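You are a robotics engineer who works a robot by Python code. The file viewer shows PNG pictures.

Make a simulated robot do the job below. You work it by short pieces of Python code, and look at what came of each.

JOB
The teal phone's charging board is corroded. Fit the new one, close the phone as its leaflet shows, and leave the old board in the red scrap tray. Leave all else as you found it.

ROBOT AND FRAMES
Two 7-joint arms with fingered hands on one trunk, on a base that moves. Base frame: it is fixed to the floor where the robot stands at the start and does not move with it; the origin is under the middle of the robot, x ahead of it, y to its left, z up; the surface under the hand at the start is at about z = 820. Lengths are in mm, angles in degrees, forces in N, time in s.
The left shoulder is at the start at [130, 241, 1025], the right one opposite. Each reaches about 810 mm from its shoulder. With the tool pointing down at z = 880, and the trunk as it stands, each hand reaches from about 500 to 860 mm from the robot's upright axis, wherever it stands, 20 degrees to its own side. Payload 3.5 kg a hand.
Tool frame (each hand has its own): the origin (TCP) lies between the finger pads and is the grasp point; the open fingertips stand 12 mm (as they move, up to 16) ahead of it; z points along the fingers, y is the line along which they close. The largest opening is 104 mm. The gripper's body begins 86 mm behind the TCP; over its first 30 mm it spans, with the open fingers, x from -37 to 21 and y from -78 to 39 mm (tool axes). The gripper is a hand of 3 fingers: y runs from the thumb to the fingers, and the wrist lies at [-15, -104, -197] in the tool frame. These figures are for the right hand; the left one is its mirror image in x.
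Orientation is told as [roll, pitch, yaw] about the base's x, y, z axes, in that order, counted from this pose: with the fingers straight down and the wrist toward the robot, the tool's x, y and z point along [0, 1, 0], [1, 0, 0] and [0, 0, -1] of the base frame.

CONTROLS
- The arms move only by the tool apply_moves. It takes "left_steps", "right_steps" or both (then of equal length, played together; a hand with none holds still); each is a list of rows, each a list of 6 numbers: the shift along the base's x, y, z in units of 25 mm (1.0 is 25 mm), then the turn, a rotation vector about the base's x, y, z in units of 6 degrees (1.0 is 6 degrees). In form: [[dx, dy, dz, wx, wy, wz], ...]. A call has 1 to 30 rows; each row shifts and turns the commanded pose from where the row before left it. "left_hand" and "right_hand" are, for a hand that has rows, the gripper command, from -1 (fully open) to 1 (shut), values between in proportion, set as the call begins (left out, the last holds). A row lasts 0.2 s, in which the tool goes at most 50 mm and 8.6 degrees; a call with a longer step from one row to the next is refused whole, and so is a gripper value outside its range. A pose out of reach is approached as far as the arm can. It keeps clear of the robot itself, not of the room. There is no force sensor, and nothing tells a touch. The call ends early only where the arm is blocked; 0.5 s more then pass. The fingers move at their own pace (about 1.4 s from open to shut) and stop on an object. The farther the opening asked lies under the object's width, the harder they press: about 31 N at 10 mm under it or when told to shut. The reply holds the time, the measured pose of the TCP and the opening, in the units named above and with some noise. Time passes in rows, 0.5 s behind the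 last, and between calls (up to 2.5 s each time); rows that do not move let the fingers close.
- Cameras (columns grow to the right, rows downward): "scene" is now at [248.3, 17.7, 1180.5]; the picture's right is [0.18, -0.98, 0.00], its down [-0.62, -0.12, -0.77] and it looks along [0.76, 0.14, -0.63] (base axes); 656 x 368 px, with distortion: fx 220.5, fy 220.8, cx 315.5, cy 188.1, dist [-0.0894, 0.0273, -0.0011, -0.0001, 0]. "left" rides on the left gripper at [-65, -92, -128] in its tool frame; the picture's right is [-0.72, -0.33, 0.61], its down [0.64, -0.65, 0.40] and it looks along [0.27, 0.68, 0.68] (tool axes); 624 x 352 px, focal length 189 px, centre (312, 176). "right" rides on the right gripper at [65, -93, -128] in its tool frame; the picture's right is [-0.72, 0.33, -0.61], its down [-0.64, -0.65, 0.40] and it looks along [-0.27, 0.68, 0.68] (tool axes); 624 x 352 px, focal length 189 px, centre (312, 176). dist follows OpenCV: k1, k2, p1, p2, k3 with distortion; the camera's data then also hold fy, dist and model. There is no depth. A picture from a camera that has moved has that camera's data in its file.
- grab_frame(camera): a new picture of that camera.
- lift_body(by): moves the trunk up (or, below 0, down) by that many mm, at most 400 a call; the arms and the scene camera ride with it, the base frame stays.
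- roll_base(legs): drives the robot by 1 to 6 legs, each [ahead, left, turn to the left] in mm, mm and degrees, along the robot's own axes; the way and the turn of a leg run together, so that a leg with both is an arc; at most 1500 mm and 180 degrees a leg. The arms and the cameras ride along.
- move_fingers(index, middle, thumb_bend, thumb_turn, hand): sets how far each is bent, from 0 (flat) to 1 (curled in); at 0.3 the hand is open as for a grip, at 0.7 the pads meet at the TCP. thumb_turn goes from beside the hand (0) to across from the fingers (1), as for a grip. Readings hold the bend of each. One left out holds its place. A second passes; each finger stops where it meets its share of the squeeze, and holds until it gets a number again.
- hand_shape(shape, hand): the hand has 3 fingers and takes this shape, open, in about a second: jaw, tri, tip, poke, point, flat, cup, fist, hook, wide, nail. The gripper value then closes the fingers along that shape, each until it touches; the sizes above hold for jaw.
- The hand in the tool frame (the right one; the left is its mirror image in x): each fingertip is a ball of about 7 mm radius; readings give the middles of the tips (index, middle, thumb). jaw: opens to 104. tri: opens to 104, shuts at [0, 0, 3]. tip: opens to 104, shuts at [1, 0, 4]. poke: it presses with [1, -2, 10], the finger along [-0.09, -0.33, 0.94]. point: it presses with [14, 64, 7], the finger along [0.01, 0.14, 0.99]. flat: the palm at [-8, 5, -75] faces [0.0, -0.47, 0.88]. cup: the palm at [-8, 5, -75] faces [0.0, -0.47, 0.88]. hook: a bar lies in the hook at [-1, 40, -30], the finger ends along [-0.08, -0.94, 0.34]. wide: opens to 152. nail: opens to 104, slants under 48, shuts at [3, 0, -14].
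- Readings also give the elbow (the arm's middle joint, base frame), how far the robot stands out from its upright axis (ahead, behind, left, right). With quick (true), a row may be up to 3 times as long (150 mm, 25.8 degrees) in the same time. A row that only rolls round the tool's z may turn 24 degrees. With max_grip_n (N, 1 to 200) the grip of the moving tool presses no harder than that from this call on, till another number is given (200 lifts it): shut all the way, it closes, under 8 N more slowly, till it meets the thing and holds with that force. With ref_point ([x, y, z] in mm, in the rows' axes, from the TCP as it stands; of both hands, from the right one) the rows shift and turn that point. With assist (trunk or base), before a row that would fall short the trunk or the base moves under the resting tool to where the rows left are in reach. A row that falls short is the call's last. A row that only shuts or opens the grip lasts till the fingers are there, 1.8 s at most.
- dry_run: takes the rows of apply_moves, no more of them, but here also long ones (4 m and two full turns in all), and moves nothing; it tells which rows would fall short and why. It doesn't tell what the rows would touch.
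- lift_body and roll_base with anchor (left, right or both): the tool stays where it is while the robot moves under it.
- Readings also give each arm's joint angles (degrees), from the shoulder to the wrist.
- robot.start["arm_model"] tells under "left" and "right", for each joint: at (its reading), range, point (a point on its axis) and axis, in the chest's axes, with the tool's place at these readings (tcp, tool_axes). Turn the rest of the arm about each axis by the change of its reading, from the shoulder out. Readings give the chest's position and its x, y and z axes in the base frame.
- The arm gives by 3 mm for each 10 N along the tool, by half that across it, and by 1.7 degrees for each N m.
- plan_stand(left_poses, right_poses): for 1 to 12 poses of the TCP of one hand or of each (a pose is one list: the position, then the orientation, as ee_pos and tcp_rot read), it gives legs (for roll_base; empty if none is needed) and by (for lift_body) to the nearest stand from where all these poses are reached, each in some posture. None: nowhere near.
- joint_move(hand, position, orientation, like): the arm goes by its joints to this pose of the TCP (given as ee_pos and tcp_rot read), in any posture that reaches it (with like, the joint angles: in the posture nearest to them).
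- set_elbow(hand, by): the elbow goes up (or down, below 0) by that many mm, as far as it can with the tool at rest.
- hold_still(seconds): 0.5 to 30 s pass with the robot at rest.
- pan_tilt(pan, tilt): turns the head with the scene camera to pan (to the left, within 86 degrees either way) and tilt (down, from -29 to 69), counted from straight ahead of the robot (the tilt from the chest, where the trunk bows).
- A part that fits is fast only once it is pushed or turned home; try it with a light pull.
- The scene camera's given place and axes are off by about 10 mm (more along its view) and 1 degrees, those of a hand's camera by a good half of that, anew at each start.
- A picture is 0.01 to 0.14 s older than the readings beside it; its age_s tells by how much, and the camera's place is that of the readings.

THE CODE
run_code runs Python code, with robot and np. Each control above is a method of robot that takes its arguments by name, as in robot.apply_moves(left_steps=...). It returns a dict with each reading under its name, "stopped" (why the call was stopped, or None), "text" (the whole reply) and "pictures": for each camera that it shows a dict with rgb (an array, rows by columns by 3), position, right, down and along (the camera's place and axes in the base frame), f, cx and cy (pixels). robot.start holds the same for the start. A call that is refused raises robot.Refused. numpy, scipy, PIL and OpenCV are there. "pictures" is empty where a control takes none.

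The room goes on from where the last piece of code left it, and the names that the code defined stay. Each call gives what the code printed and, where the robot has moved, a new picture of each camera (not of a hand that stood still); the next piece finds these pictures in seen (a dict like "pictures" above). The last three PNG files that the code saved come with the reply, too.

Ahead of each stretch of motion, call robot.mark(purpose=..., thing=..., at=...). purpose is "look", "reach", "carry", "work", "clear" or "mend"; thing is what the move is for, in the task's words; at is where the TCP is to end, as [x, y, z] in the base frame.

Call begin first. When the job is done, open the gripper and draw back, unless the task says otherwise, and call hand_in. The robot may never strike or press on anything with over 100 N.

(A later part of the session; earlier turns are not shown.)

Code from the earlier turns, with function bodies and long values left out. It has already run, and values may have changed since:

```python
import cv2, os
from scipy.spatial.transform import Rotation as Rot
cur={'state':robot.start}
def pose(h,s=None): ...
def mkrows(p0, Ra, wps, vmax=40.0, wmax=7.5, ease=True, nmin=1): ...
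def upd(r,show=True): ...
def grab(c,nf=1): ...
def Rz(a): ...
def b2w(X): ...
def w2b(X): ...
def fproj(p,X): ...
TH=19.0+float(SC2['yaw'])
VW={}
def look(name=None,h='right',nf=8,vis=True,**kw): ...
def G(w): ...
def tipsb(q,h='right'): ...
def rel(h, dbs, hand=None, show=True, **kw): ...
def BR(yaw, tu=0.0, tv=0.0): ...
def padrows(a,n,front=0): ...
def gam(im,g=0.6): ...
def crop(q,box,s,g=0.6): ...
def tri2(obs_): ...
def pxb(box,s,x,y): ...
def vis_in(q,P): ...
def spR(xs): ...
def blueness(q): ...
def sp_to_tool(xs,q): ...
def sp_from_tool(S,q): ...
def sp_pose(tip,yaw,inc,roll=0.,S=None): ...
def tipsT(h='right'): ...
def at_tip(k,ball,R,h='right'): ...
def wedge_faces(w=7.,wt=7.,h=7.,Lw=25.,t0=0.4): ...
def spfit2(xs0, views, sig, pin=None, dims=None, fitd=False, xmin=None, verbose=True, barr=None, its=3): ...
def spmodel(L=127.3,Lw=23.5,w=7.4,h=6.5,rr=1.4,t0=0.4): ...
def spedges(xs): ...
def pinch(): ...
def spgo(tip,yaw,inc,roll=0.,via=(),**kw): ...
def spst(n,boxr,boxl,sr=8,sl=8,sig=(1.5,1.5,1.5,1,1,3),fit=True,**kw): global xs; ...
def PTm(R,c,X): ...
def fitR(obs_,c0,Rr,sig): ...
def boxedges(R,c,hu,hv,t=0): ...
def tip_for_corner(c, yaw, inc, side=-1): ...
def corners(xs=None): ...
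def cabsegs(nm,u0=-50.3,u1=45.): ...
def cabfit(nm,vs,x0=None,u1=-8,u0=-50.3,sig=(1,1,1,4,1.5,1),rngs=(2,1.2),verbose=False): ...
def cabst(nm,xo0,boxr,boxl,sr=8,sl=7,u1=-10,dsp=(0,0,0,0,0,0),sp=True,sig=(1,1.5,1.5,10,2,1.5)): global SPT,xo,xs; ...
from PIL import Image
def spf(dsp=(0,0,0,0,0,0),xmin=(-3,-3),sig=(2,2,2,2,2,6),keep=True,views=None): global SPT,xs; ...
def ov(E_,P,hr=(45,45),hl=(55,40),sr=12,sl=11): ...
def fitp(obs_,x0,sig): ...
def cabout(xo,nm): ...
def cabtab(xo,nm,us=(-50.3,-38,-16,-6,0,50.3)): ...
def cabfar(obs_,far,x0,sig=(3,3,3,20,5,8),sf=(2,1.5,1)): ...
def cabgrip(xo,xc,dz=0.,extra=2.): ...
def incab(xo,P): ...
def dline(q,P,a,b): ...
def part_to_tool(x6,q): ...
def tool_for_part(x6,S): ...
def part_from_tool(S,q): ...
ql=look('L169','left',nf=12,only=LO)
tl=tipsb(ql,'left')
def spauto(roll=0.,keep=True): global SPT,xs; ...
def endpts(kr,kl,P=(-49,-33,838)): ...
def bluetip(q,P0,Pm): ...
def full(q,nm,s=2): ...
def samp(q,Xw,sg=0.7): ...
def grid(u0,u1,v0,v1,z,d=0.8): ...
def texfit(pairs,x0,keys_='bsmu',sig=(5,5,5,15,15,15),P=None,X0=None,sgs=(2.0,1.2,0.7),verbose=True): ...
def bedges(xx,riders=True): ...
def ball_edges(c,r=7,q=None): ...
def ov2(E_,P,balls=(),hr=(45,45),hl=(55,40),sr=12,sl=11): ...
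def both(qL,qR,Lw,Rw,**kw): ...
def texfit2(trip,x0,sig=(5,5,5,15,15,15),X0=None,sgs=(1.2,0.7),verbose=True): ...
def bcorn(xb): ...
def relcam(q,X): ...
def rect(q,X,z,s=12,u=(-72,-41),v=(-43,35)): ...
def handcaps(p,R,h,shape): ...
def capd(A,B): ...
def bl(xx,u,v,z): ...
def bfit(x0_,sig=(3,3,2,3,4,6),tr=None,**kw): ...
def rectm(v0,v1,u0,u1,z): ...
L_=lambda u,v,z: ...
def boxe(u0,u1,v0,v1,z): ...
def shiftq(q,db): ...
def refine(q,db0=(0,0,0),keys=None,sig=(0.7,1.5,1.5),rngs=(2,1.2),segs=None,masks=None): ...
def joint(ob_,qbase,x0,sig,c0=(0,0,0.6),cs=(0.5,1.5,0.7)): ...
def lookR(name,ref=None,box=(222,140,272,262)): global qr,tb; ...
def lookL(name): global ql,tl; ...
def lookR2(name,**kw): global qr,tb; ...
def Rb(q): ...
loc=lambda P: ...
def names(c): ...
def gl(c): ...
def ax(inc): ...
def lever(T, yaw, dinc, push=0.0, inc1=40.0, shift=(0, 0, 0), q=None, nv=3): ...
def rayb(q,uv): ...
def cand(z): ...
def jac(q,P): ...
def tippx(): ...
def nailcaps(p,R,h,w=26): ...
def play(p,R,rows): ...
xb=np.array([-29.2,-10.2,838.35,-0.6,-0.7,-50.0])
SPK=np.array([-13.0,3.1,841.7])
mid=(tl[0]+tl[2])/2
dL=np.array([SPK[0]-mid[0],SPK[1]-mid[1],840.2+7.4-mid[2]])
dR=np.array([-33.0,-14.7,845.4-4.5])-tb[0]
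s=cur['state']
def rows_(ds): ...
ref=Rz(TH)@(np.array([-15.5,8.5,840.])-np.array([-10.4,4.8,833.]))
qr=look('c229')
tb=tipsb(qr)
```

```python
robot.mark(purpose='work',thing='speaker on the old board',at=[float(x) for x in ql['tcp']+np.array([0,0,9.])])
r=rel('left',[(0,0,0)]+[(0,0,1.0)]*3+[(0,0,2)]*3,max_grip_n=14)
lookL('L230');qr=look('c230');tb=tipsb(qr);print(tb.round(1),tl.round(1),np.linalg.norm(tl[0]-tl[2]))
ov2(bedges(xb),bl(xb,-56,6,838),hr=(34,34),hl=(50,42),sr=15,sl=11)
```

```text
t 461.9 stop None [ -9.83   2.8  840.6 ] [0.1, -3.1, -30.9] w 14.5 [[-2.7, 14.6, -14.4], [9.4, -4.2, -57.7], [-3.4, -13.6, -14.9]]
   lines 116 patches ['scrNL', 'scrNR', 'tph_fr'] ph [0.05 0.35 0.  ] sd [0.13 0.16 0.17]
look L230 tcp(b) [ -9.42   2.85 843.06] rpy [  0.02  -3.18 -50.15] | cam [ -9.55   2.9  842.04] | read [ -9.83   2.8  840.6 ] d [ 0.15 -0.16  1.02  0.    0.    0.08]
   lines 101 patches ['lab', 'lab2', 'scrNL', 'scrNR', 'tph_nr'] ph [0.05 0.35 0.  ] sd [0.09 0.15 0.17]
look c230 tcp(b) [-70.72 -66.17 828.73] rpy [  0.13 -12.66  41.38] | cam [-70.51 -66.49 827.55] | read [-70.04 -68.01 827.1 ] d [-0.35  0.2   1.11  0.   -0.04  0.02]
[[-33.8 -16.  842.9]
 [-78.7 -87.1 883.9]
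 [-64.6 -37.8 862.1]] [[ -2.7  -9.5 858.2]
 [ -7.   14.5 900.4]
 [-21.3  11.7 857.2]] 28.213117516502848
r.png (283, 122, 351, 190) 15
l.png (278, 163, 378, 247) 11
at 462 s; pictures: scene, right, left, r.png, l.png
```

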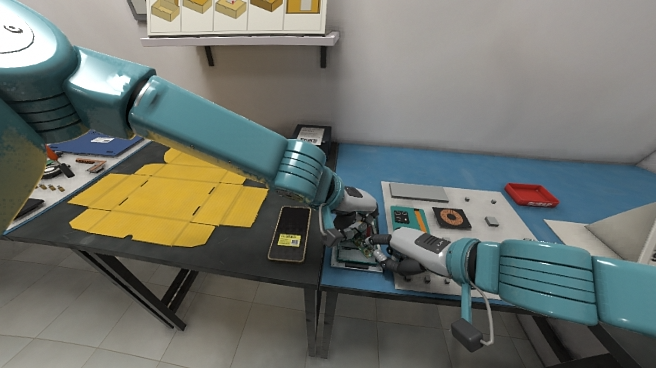

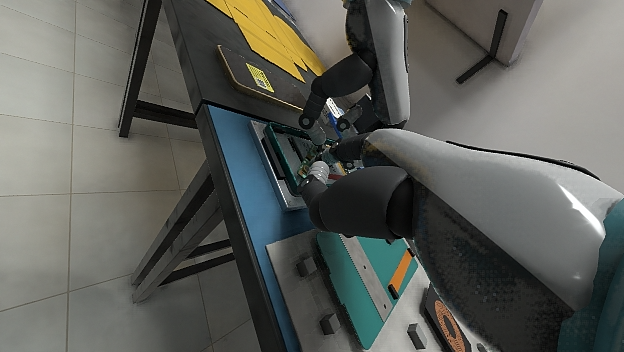

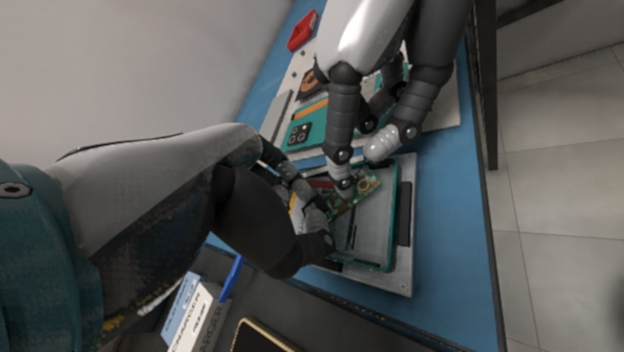

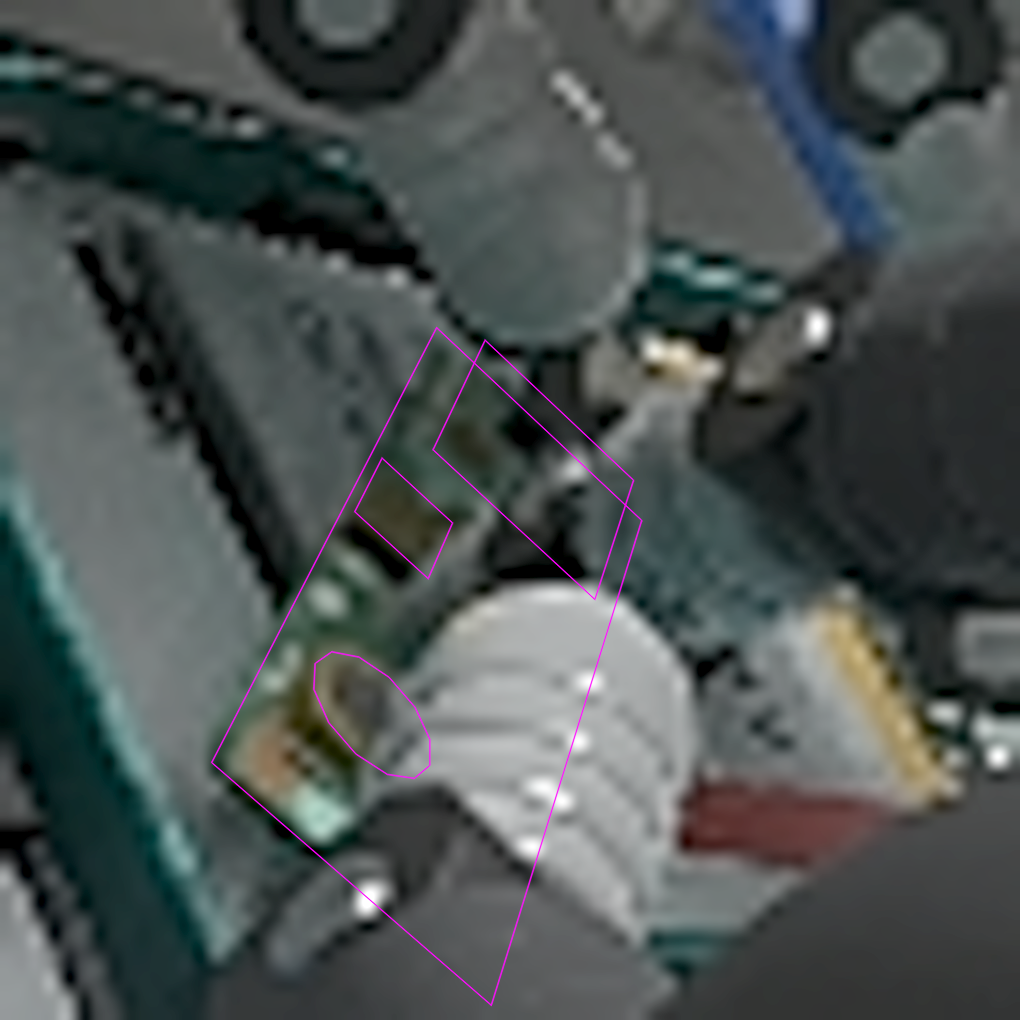

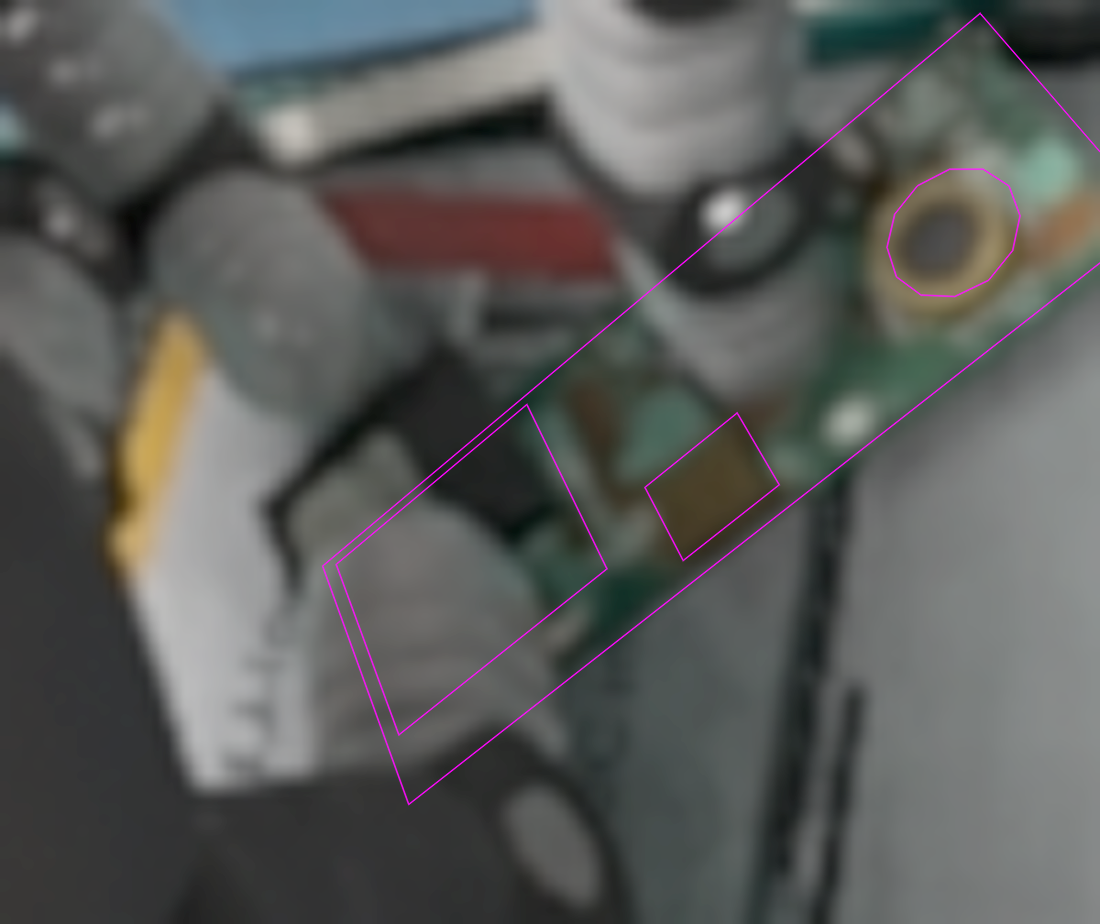

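```python
SPKT=(ql['Rt'].T@(b2w(np.array([-13.0+1.2,3.1-1.4,841.7+9.0]))-ql['tcp']));print('speaker top centre in tool',SPKT.round(1))
pL0,RL0=pose('left');pR0,RR0=pose('right')
for yaw in (0,-10):
  for tu,tv in ((3,0),(3,-10)):
    Rg=BR(yaw,tu,tv)
    Lw=[(pL0+np.array([0,0,30.]),RL0),(b2w(np.array([0,-200,875.])),Rg),(b2w(np.array([3.5,-243.5,829.])),Rg)]
    Rw=[(pR0+np.array([0,0,35.]),RR0),(b2w(np.array([-70,-420,900.])),BR(60))]
    a=mkrows(pL0,RL0,Lw,25,7);b=mkrows(pR0,RR0,Rw,45,7);n_=max(len(a),len(b))
    d=robot.dry_run(left_steps=padrows(a,n_,0),right_steps=padrows(b,n_,0));print(yaw,tu,tv,n_,d['text'][:700],'\n')
```

```text
speaker top centre in tool [-2.6 -0.2 -7.7]
0 3 0 13 left hand would fall short: row 10, 11, 12, 13 (row 10: joint 2 at its end (1 is at the shoulder); short by 20.0 mm and 4.0 degrees; no clear posture reaches the last pose from here; it does with the base 0.0 mm ahead and -200.0 to the left; with assist the robot looks for a place from which the rows are in reach)
left fingertips at the last pose, as now bent (base frame): [[748.0, -56.0, 843.0], [725.0, -51.0, 886.0], [721.0, -66.0, 842.0]]
right fingertips at the last pose, as now bent (base frame): [[720.0, -185.0, 896.0], [730.0, -258.0, 955.0], [710.0, -216.0, 923.0]] 

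0 3 -10 13 left hand would fall short: row 11, 12, 13 (row 11: joint 2 at its end (1 is at the shoulder); short by 18.0 mm and 0.0 degrees; no clear posture reaches the last pose from here; it does with the base 71.0 mm ahead and -71.0 to the left and the trunk moved by 150.0; with assist the robot looks for a place from which the rows are in reach)
left fingertips at the last pose, as now bent (base frame): [[747.0, -54.0, 843.0], [722.0, -42.0, 883.0], [720.0, -63.0, 843.0]]
right fingertips at the last pose, as now bent (base frame): [[720.0, -185.0, 896.0], [730.0, -258.0, 955.0], [710.0, -216.0, 923.0]] 

-10 3 0 13 left hand would fall short: row 10, 11, 12, 13 (row 10: joint 2 at its end (1 is at the shoulder); short by 8.0 mm and 1.0 degrees; no clear posture reaches the last pose from here; it does with the base 71.0 mm ahead and -71.0 to the left and the trunk moved by 150.0; with assist the robot looks for a place from which the rows are in reach)
left fingertips at the last pose, as now bent (base frame): [[748.0, -59.0, 843.0], [727.0, -51.0, 886.0], [720.0, -64.0, 842.0]]
right fingertips at the last pose, as now bent (base frame): [[720.0, -185.0, 896.0], [730.0, -258.0, 955.0], [710.0, -216.0, 923.0]] 

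-10 3 -10 13 left hand would fall short: row 12, 13 (row 12: joint 2 at its end (1 is at the shoulder); short by 17.0 mm and 0.0 degrees; no clear posture reaches the last pose from here; it does with the base -71.0 mm ahead and -71.0 to the left; with assist the robot looks for a place from which the rows are in reach)
left fingertips at the last pose, as now bent (base frame): [[747.0, -56.0, 844.0], [723.0, -41.0, 883.0], [719.0, -61.0, 842.0]]
right fingertips at the last pose, as now bent (base frame): [[720.0, -185.0, 896.0], [730.0, -258.0, 955.0], [710.0, -216.0, 923.0]]
at 462 s; pictures: scene
```

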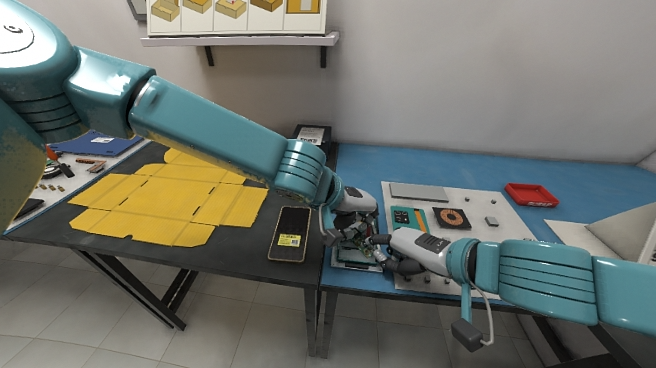

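```python
RLc=BR(-25)@Rot.from_rotvec([0,0,0]).as_matrix()
RLc=Rz(25.1)@ql['Rt']
pc=np.array([12,-124,831.0])
Lw=[(ql['tcp']+np.array([0,0,28.]),ql['Rt']),(b2w(pc+[0,25,30]),RLc),(b2w(pc+[0,0,6]),RLc)]
Rw=[(qr['tcp']+Rz(TH)@np.array([-4,-4,30.]),qr['Rt']),(b2w(np.array([-55,-200,890.])),BR(30)),(b2w(np.array([-5,-295,880.])),BR(15))]
a=mkrows(ql['tcp'],ql['Rt'],Lw,16,6);b=mkrows(qr['tcp'],qr['Rt'],Rw,30,7);n_=max(len(a)+1,len(b));print(len(a),len(b))
A=play(ql['tcp'],ql['Rt'],padrows(a,n_,1));B=play(qr['tcp'],qr['Rt'],padrows(b,n_,0))
def pointcaps(p,R):
    C=[((14,64,0),(10,55,-45),9),((10,55,-45),(6,25,-80),11),((-11,5,-25),(-11,30,-30),9),((-11,30,-30),(-14,25,-80),11),((17,30,-27),(10,-10,-50),10),((10,-10,-50),(0,-45,-95),18),((-8,10,-95),(-8,-50,-110),30),((-8,-50,-110),(-15,-104,-197),42),((65,-93,-128),(70,-105,-140),28),((65,-100,-140),(0,-95,-180),14)]
    return [(p+R@np.array(a),p+R@np.array(b),r) for a,b,r in C]
print([capd(nailcaps(*x_,'left',15),pointcaps(*y_))[0] for x_,y_ in zip(A,B)])
both(ql,qr,Lw,Rw,vL=16,wL=6,vR=30,wR=7,fL=1,dry=True)
```

```text
12 11
[np.float64(14.5), np.float64(14.1), np.float64(20.3), np.float64(30.1), np.float64(40.1), np.float64(50.5), np.float64(62.8), np.float64(74.2), np.float64(85.7), np.float64(89.3), np.float64(82.5), np.float64(78.4), np.float64(69.9), np.float64(66.5)]
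DRY: 13 every row is in reach
left fingertips at the last pose, as now bent (base frame): [[715.0, 53.0, 848.0], [696.0, 67.0, 891.0], [686.0, 56.0, 848.0]]
right fingertips at the last pose, as now bent (base frame): [[787.0, -66.0, 874.0], [743.0, -124.0, 933.0], [758.0, -79.0, 902.0]]
at 462 s; pictures: scene
```

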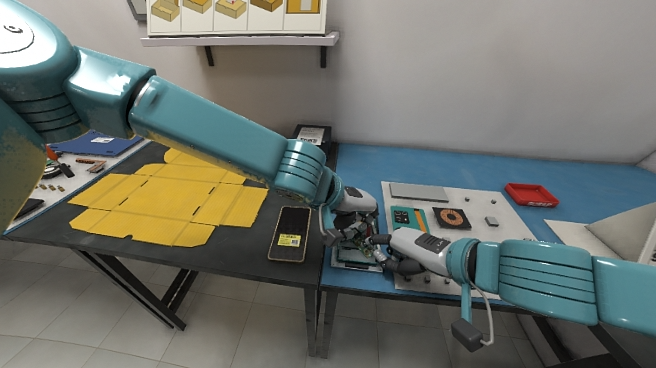

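```python
r=both(ql,qr,Lw,Rw,vL=16,wL=6,vR=30,wR=7,fL=1,mark=('carry','speaker','left'),max_grip_n=6)
lookL('L231');qr=look('c231');print(tl.round(1),cur['state']['left_width'])
Image.fromarray(gam(np.clip(ql['rgb'],0,255).astype(np.uint8),0.7)).resize((1248,704),Image.LANCZOS).save('l.png')
Image.fromarray(gam(np.clip(qr['rgb'],0,255).astype(np.uint8),0.7)).resize((1248,704),Image.LANCZOS).save('r.png')
```

```text
t 465.1 stopped None
  left [702.5, 57.3, 832.5] [-0.1, -3.2, -5.9] w 14.6 nail q [120.2, -5.4, -106.0, 84.8, 63.6, -61.1, 79.9]
  right [742.7, -110.6, 875.2] [-0.3, 0.9, 34.2] w 96.1 point q [120.7, 74.0, -97.2, 115.8, 79.2, -61.0, 28.2]
   lines 94 patches ['dark'] ph [0.55 0.27 0.04] sd [0.14 0.18 0.37]
look L231 tcp(b) [  11.12 -123.88  834.13] rpy [ -0.09  -3.15 -25.01] | cam [  11.03 -123.8   832.67] | read [  12.41 -123.71  832.5 ] d [ 0.14 -0.12  1.46  0.   -0.    0.04]
   lines 155 patches [] ph [0.05 0.35 0.  ] sd [0.13 0.19 0.09]
look c231 tcp(b) [  -5.16 -296.03  875.4 ] rpy [-0.26  0.96 14.93] | cam [  -5.02 -294.18  875.98] | read [  -5.   -295.47  875.2 ] d [ 0.5  -1.78 -0.56  0.02  0.01 -0.04]
[[  22.6 -132.4  848.2]
 [  10.8 -113.7  892.3]
 [  -2.5 -120.4  848.4]] 14.6
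at 465 s; pictures: scene, right, left, l.png, r.png
```

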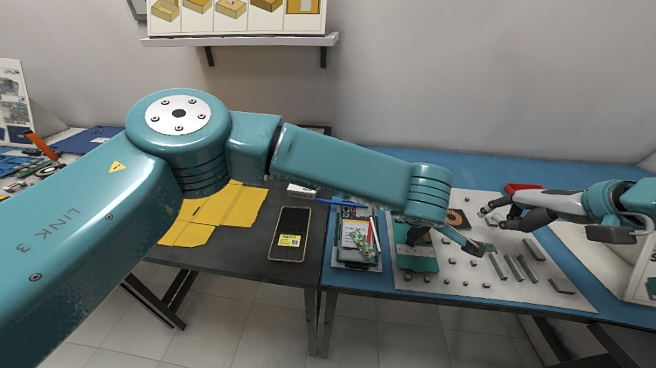

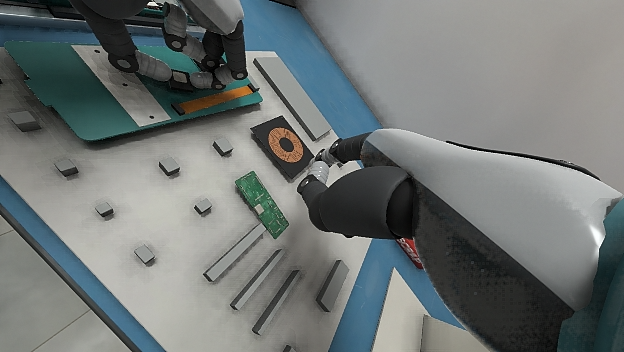

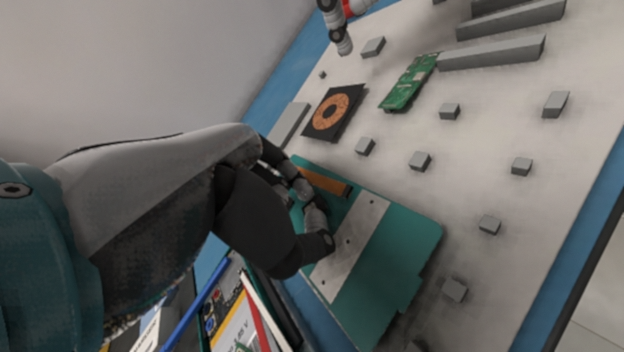

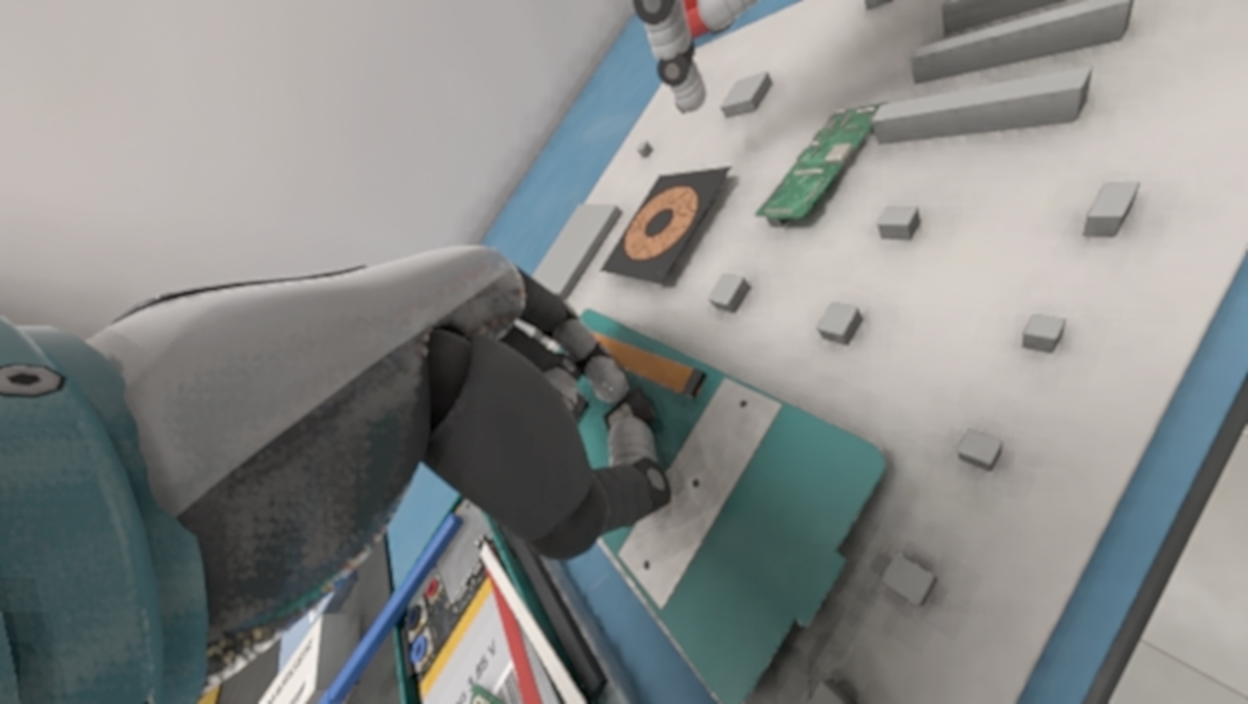

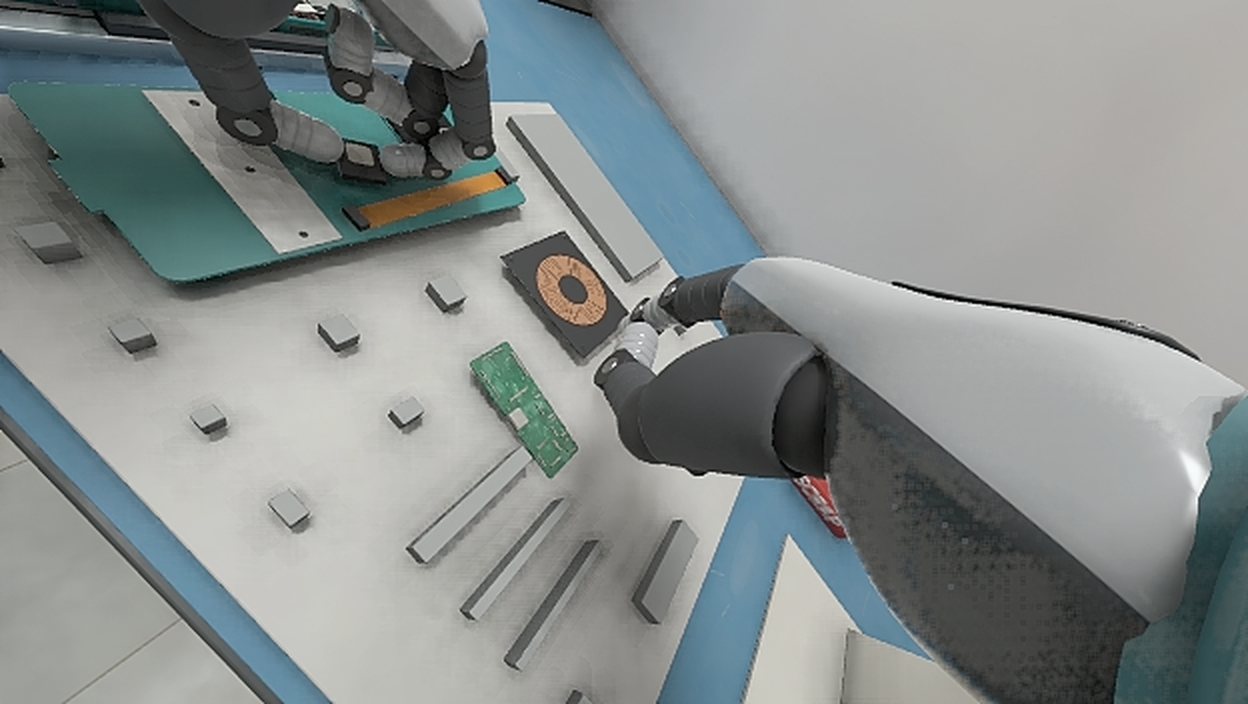

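```python
def spkedges(c,yaw,h=3.6,a=16.7,b=21.3):
    Rr=Rz(yaw);P=[np.array(c)+Rr@np.array([sx*a/2,sy*b/2,dz]) for dz in (0,-h) for sx,sy in ((-1,-1),(1,-1),(1,1),(-1,1))];P=b2w(np.array(P))
    return [(P[i],P[(i+1)%4]) for i in range(4)]+[(P[4+i],P[4+(i+1)%4]) for i in range(4)]+[(P[i],P[i+4]) for i in range(4)]
c=w2b(ql['tcp']+ql['Rt']@SPKT);print(c)
ov2(spkedges(c,-25),c,balls=[tl[0],tl[2]],hr=(45,28),hl=(35,32),sr=13,sl=15)
```

```text
[   9.46 -125.92  841.78]
r.png (133, 51, 223, 107) 13
l.png (278, 176, 348, 240) 15
at 465 s; pictures: r.png, l.png
```

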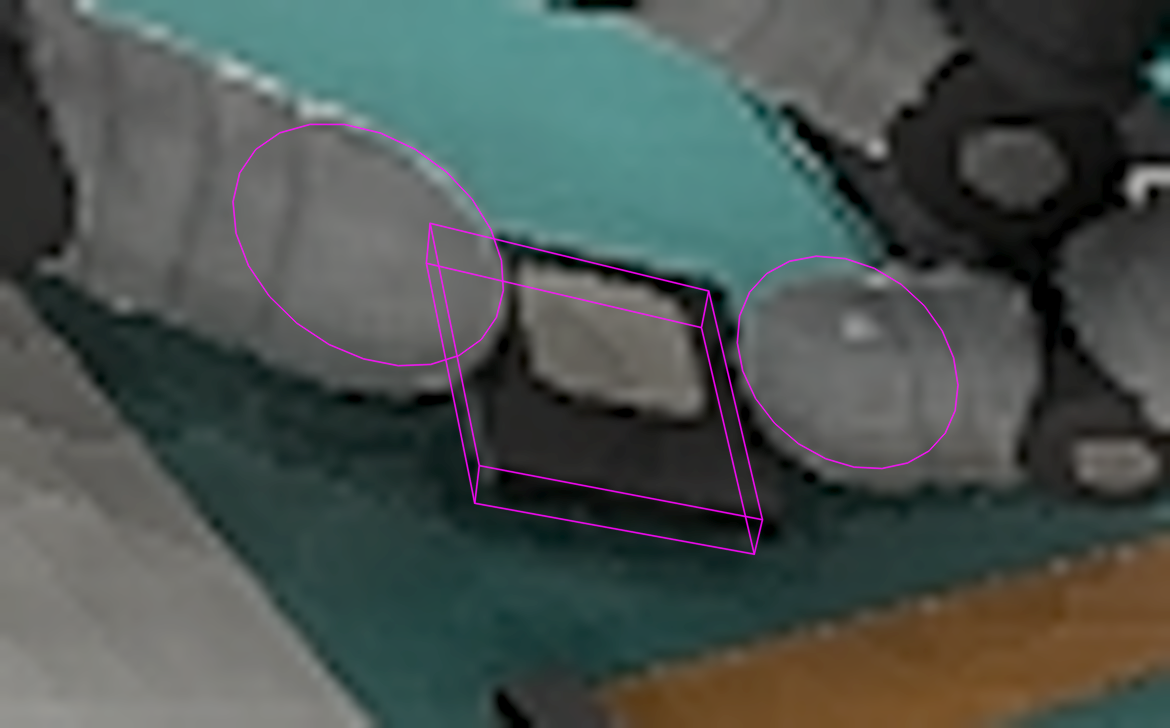

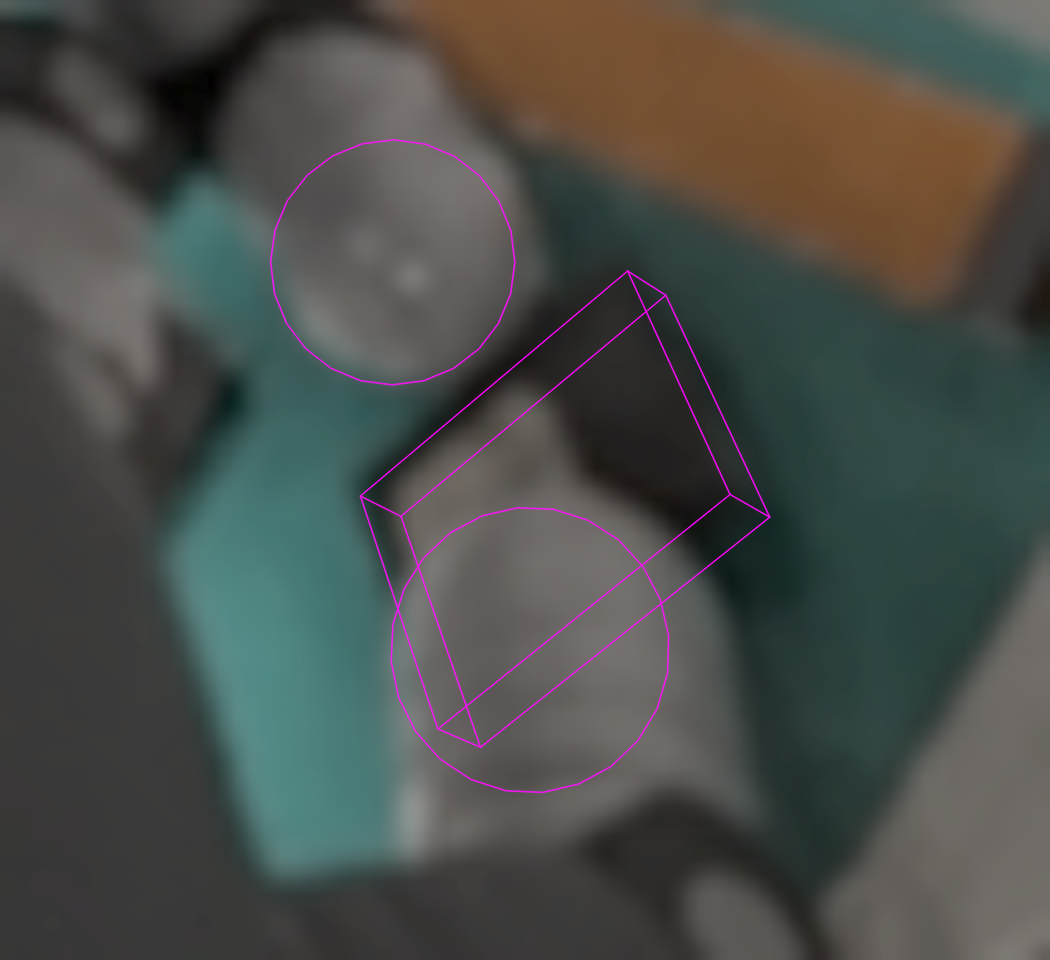

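```python
robot.mark(purpose='carry',thing='speaker',at=[float(x) for x in ql['tcp']-np.array([0,0,3.2])])
rel('left',[(0,0,-1.8),(0,0,-1.4)])
robot.mark(purpose='clear',thing='speaker',at=[float(x) for x in b2w(np.array([-5,60,900.]))])
rel('left',[(0,0,0)],hand=G(26))
pL0,RL0=pose('left')
rows=mkrows(pL0,RL0,[(pL0+np.array([0,0,30.]),RL0),(b2w(np.array([0,-40,895.])),BR(-45)),(b2w(np.array([-5,60,900.])),BR(-70))],25,7)
print(robot.dry_run(left_steps=rows)['text'][:60])
r=upd(robot.apply_moves(left_steps=rows),False)
robot.mark(purpose='reach',thing='speaker',at=[float(x) for x in b2w(np.array([10,-125,830.]))])
r=upd(robot.hand_shape(shape='nail',hand='right'),False)
qr=look('c232');lookL('L232');print(cur['state']['time_s'])
Image.fromarray(crop(qr,(120,40,300,130),7,0.7)).save('r.png')
Image.fromarray(gam(np.clip(ql['rgb'],0,255).astype(np.uint8),0.7)).resize((1248,704),Image.LANCZOS).save('l.png')
```

```text
t 466.2 stop None [  11.76 -124.65  829.  ] [-0.1, -3.2, -5.9] w 14.6 [[-2.9, 14.8, -13.3], [9.0, -1.4, -58.4], [-2.6, -13.0, -15.0]]
t 467.4 stop None [  11.63 -124.71  829.1 ] [-0.1, -3.2, -5.9] w 25.2 [[-2.8, 20.0, -14.2], [9.2, -2.8, -47.6], [-1.7, -19.8, -15.8]]
every row is in reach
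left fingertips at the last pose, as n
   lines 163 patches [] ph [0.05 0.35 0.  ] sd [0.13 0.18 0.09]
look c232 tcp(b) [  -5.57 -295.89  875.91] rpy [-0.26  0.91 14.97] | cam [  -5.27 -294.04  876.29] | read [  -5.25 -295.28  875.5 ] d [ 0.28 -1.91 -0.42  0.04 -0.02 -0.02]
   lines 96 patches ['lab', 'scrNL', 'scrNR', 'tph_nr', 'blue', 'pcb', 'bLi', 'binp'] ph [0.51 0.02 0.05] sd [0.21 0.21 0.31]
look L232 tcp(b) [ -5.4   59.22 903.32] rpy [ -0.09  -0.06 -69.75] | cam [ -3.7   59.76 902.29] | read [ -5.47  60.17 901.2 ] d [-1.46 -1.11  1.01 -0.03  0.    0.06]
470.8
at 471 s; pictures: scene, right, left, r.png, l.png
```

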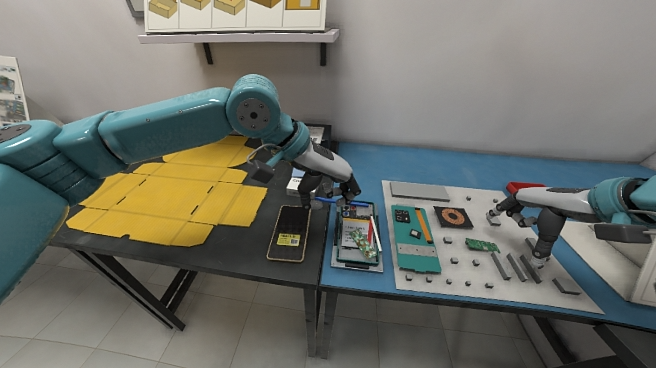

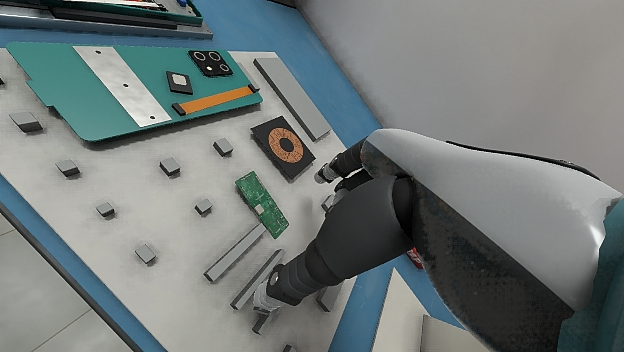

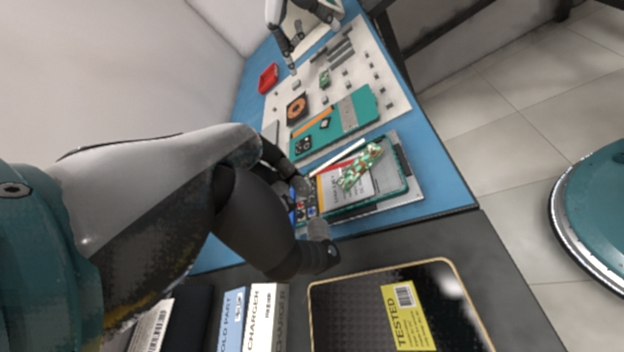

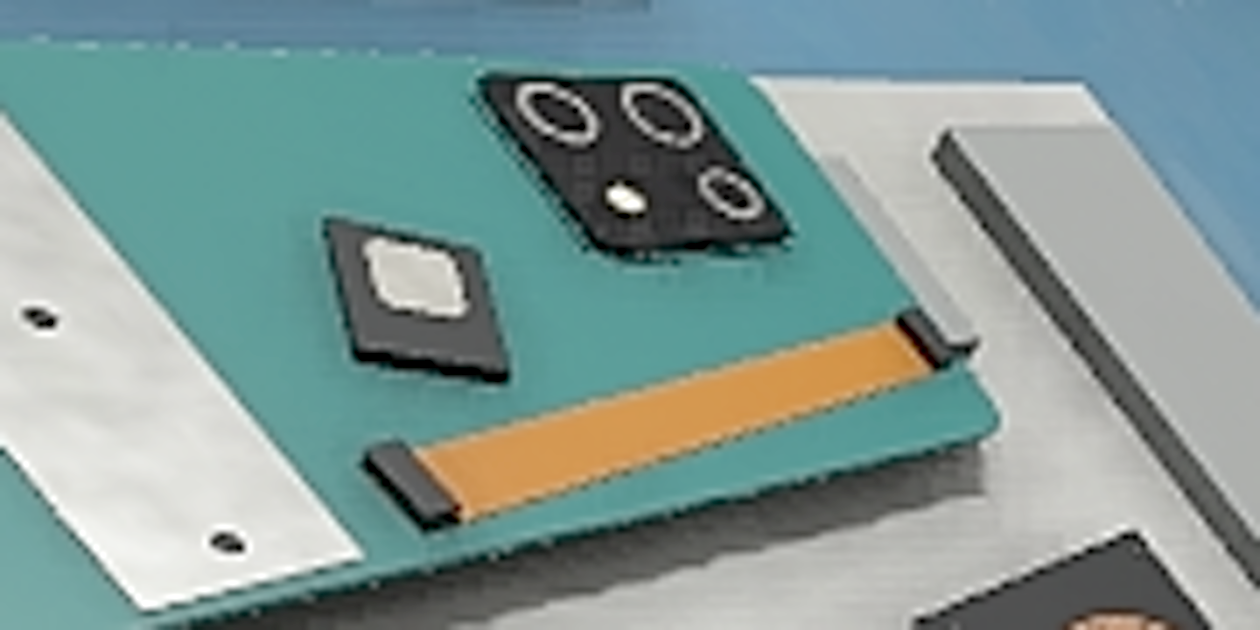

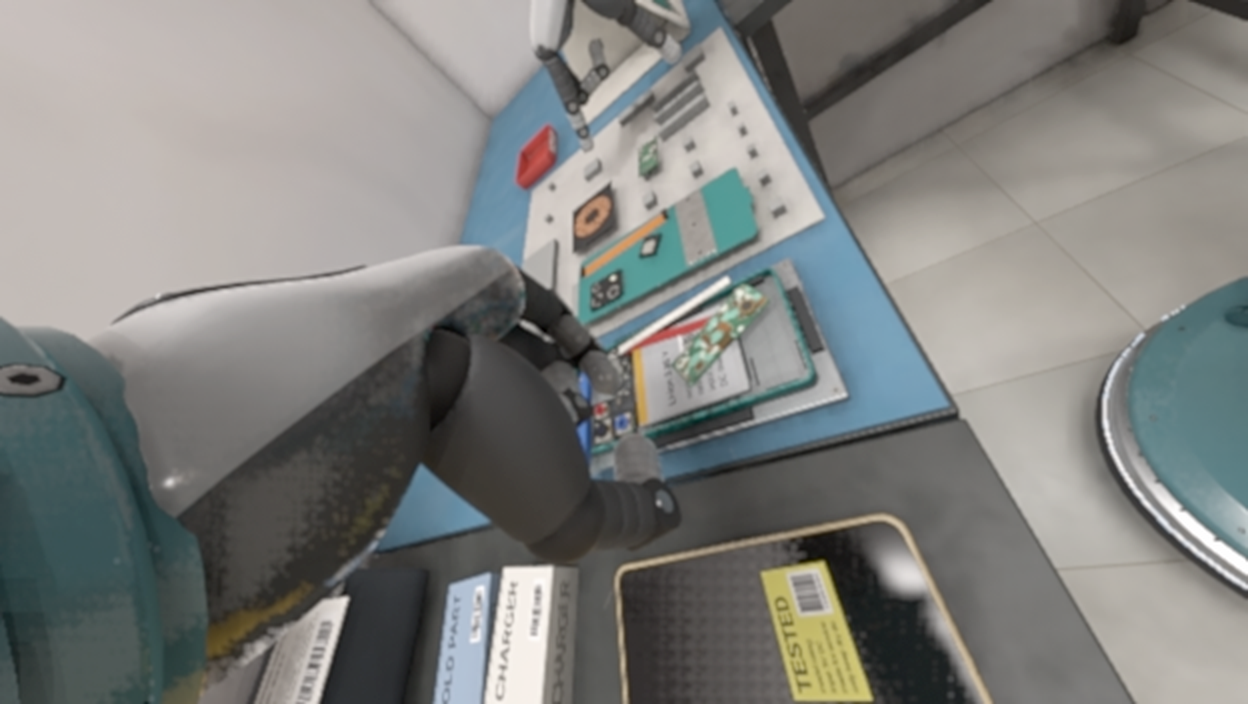

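```python
def onz(q,uv,z):
    o,d=rayb(q,uv);return o+d*(z-o[2])/d[2]
bx=(120,40,300,130)
C=np.array([onz(qr,pxb(bx,7,*p_),838.5) for p_ in [(324,216),(478,248),(511,372),(354,350)]]);print(C.round(1),C.mean(0),np.linalg.norm(np.roll(C,-1,0)-C,axis=1).round(1))
d_=(C[1]-C[0]+C[2]-C[3]);print(np.degrees(np.arctan2(d_[1],d_[0])));d_=(C[0]-C[3]+C[1]-C[2]);print(np.degrees(np.arctan2(d_[1],d_[0]))-90)
p=grab('right',24);q2=dict(qr);q2['rgb']=p['rgb']
Image.fromarray(crop(q2,(225,162,300,247),13,0.8)).save('r.png')
def rectb(q,u,v,z,s=12,g=0.8):
    U,V=np.meshgrid(np.arange(u[1],u[0],-1/s),np.arange(v[1],v[0],-1/s),indexing='ij');P=np.stack([U.ravel(),V.ravel(),np.full(U.size,z)],1)
    uv=fproj(q,b2w(P)).astype(np.float32);im=cv2.remap(np.asarray(q['rgb'],np.float32),uv[:,0].reshape(U.shape),uv[:,1].reshape(U.shape),cv2.INTER_LANCZOS4)
    return gam(np.clip(im,0,255).astype(np.uint8),g)
Image.fromarray(np.vstack([rectb(q2,(-15,22),(-310,-225),834.2,14),rectb(VW['L231'],(-15,22),(-310,-225),834.2,14)])).save('l.png')
```

```text
[[   6.7 -112.   838.5]
 [  23.1 -118.7  838.5]
 [  14.3 -138.6  838.5]
 [  -2.3 -132.2  838.5]] [  10.47 -125.41  838.5 ] [17.7 21.7 17.8 22.1]
-21.72479956131685
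-23.94474591525028
at 471 s; pictures: r.png, l.png
```

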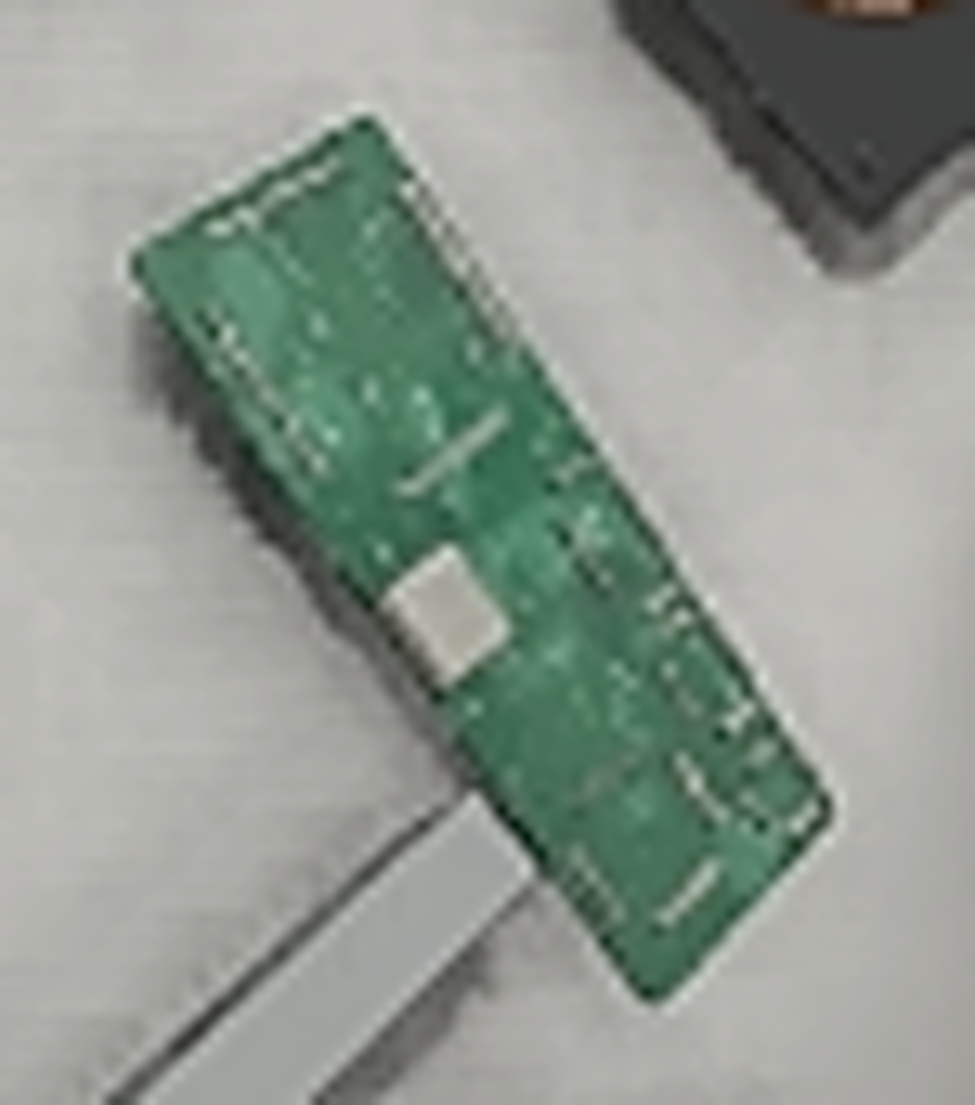

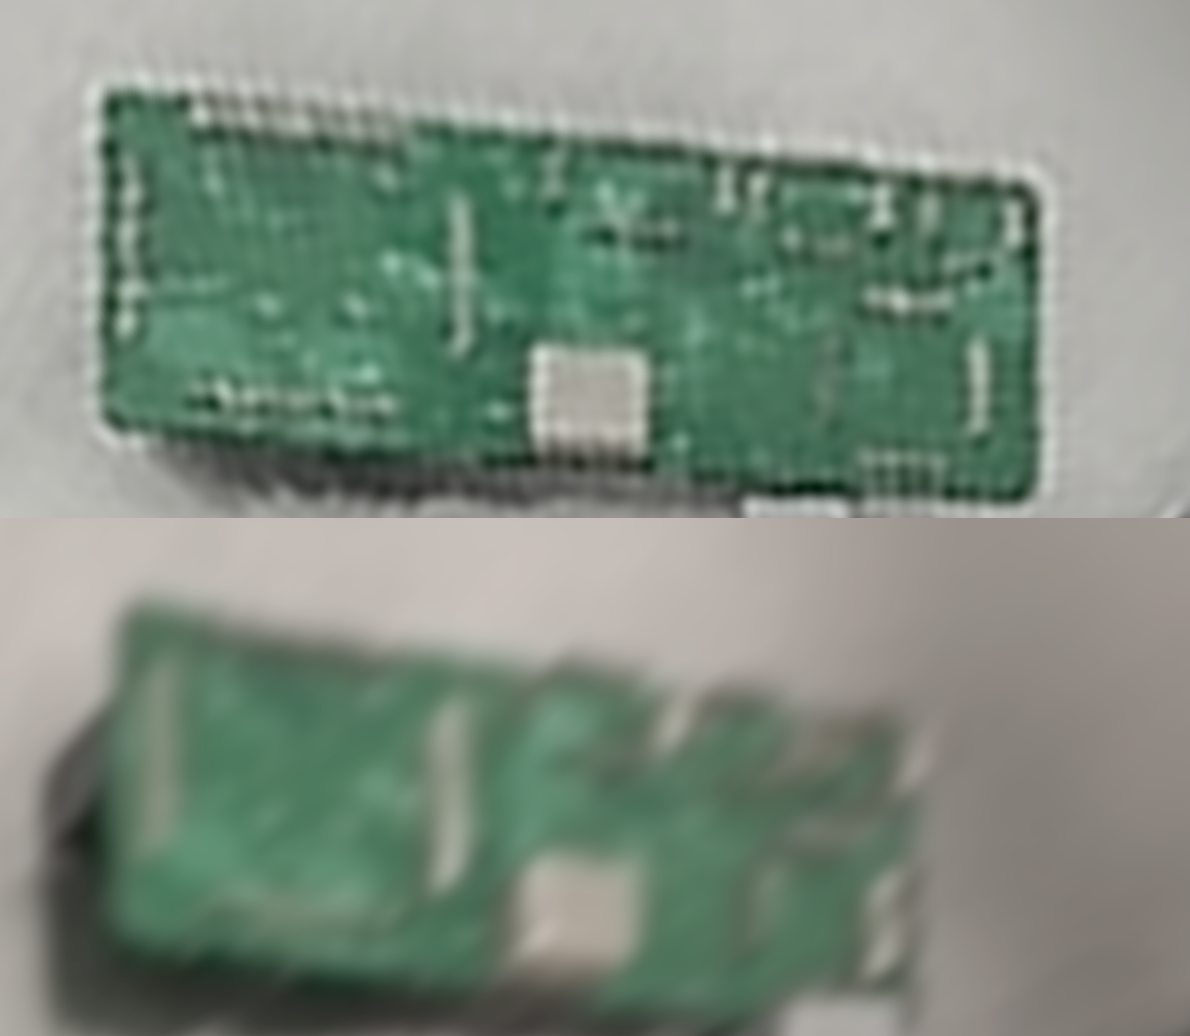

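```python
q1=VW['L231']
Image.fromarray(crop(q1,(365,40,455,125),12,0.8)).save('l.png')
# earlier right-camera views that show the new board
NBc=b2w(np.array([[3,-267,834.]]))
ok=[]
for k,q in VW.items():
    try:
        uv=fproj(q,NBc)[0];dd=np.linalg.norm(q['position']-NBc[0]);fr=(NBc[0]-q['position'])@q['along']
        if fr>0 and 30<uv[0]<594 and 30<uv[1]<322 and dd<260: ok.append((k,uv.round().tolist(),round(dd)))
    except Exception as e: pass
print(ok)
```

```text
[('c44', [176.0, 224.0], 203), ('c45', [175.0, 224.0], 203), ('c116', [354.0, 188.0], 232), ('c117', [366.0, 179.0], 222), ('c117v', [365.0, 179.0], 222), ('c118', [352.0, 185.0], 232), ('c141', [408.0, 262.0], 260), ('L231', [408.0, 76.0], 205), ('c231', [265.0, 203.0], 196), ('c232', [266.0, 203.0], 196)]
at 471 s; pictures: l.png
```

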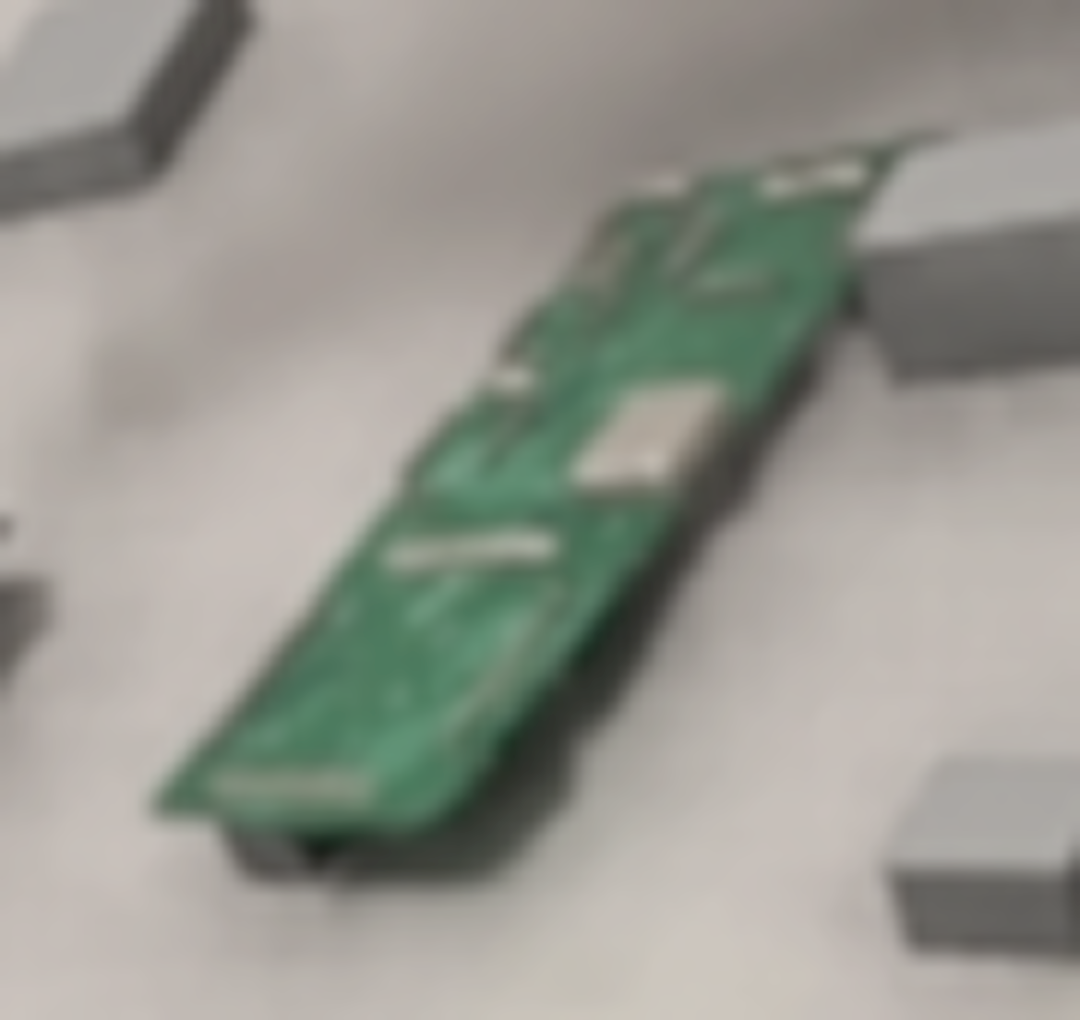

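```python
ims=[]
for k in ('c44','c117','c141'):
    q=VW[k];uv=fproj(q,NBc)[0].astype(int);ims.append(crop(q,(uv[0]-45,uv[1]-45,uv[0]+45,uv[1]+45),5,0.8))
ims.append(crop(q2,(221,158,311,248),5,0.8))
Image.fromarray(np.vstack([np.hstack(ims[:2]),np.hstack(ims[2:])])).save('l.png')
br=(225,162,300,247);bx=(365,40,455,125)
for nm,a_,b_ in [('nearL',(128,262),(430,835)),('farL',(372,108),(148,808)),('usb nl',(383,598),(660,482)),('usb fl',(452,543),(572,478)),('usb fr',(512,627),(635,390)),('spk right ridge mid',(452,453),(470,548)),('motor right ridge',(690,893),(812,178)),('spk left ridge',(272,198),(295,785))]:
    print(nm,tri2([(qr,pxb(br,13,*a_)),(q1,pxb(bx,12,*b_))]))
```

```text
nearL (array([  -8.13, -232.56,  833.98]), [0.16, 0.16])
farL (array([  14.43, -232.63,  836.13]), [0.24, 0.24])
usb nl (array([  -8.57, -263.12,  832.84]), [0.32, 0.32])
usb fl (array([  -2.34, -263.18,  833.94]), [0.06, 0.06])
usb fr (array([  -2.85, -270.96,  833.77]), [0.01, 0.01])
spk right ridge mid (array([   2.62, -257.82,  833.61]), [0.06, 0.06])
motor right ridge (array([  -1.88, -296.29,  827.73]), [0.15, 0.15])
spk left ridge (array([   2.56, -234.51,  836.52]), [0.02, 0.02])
at 471 s; pictures: l.png
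```

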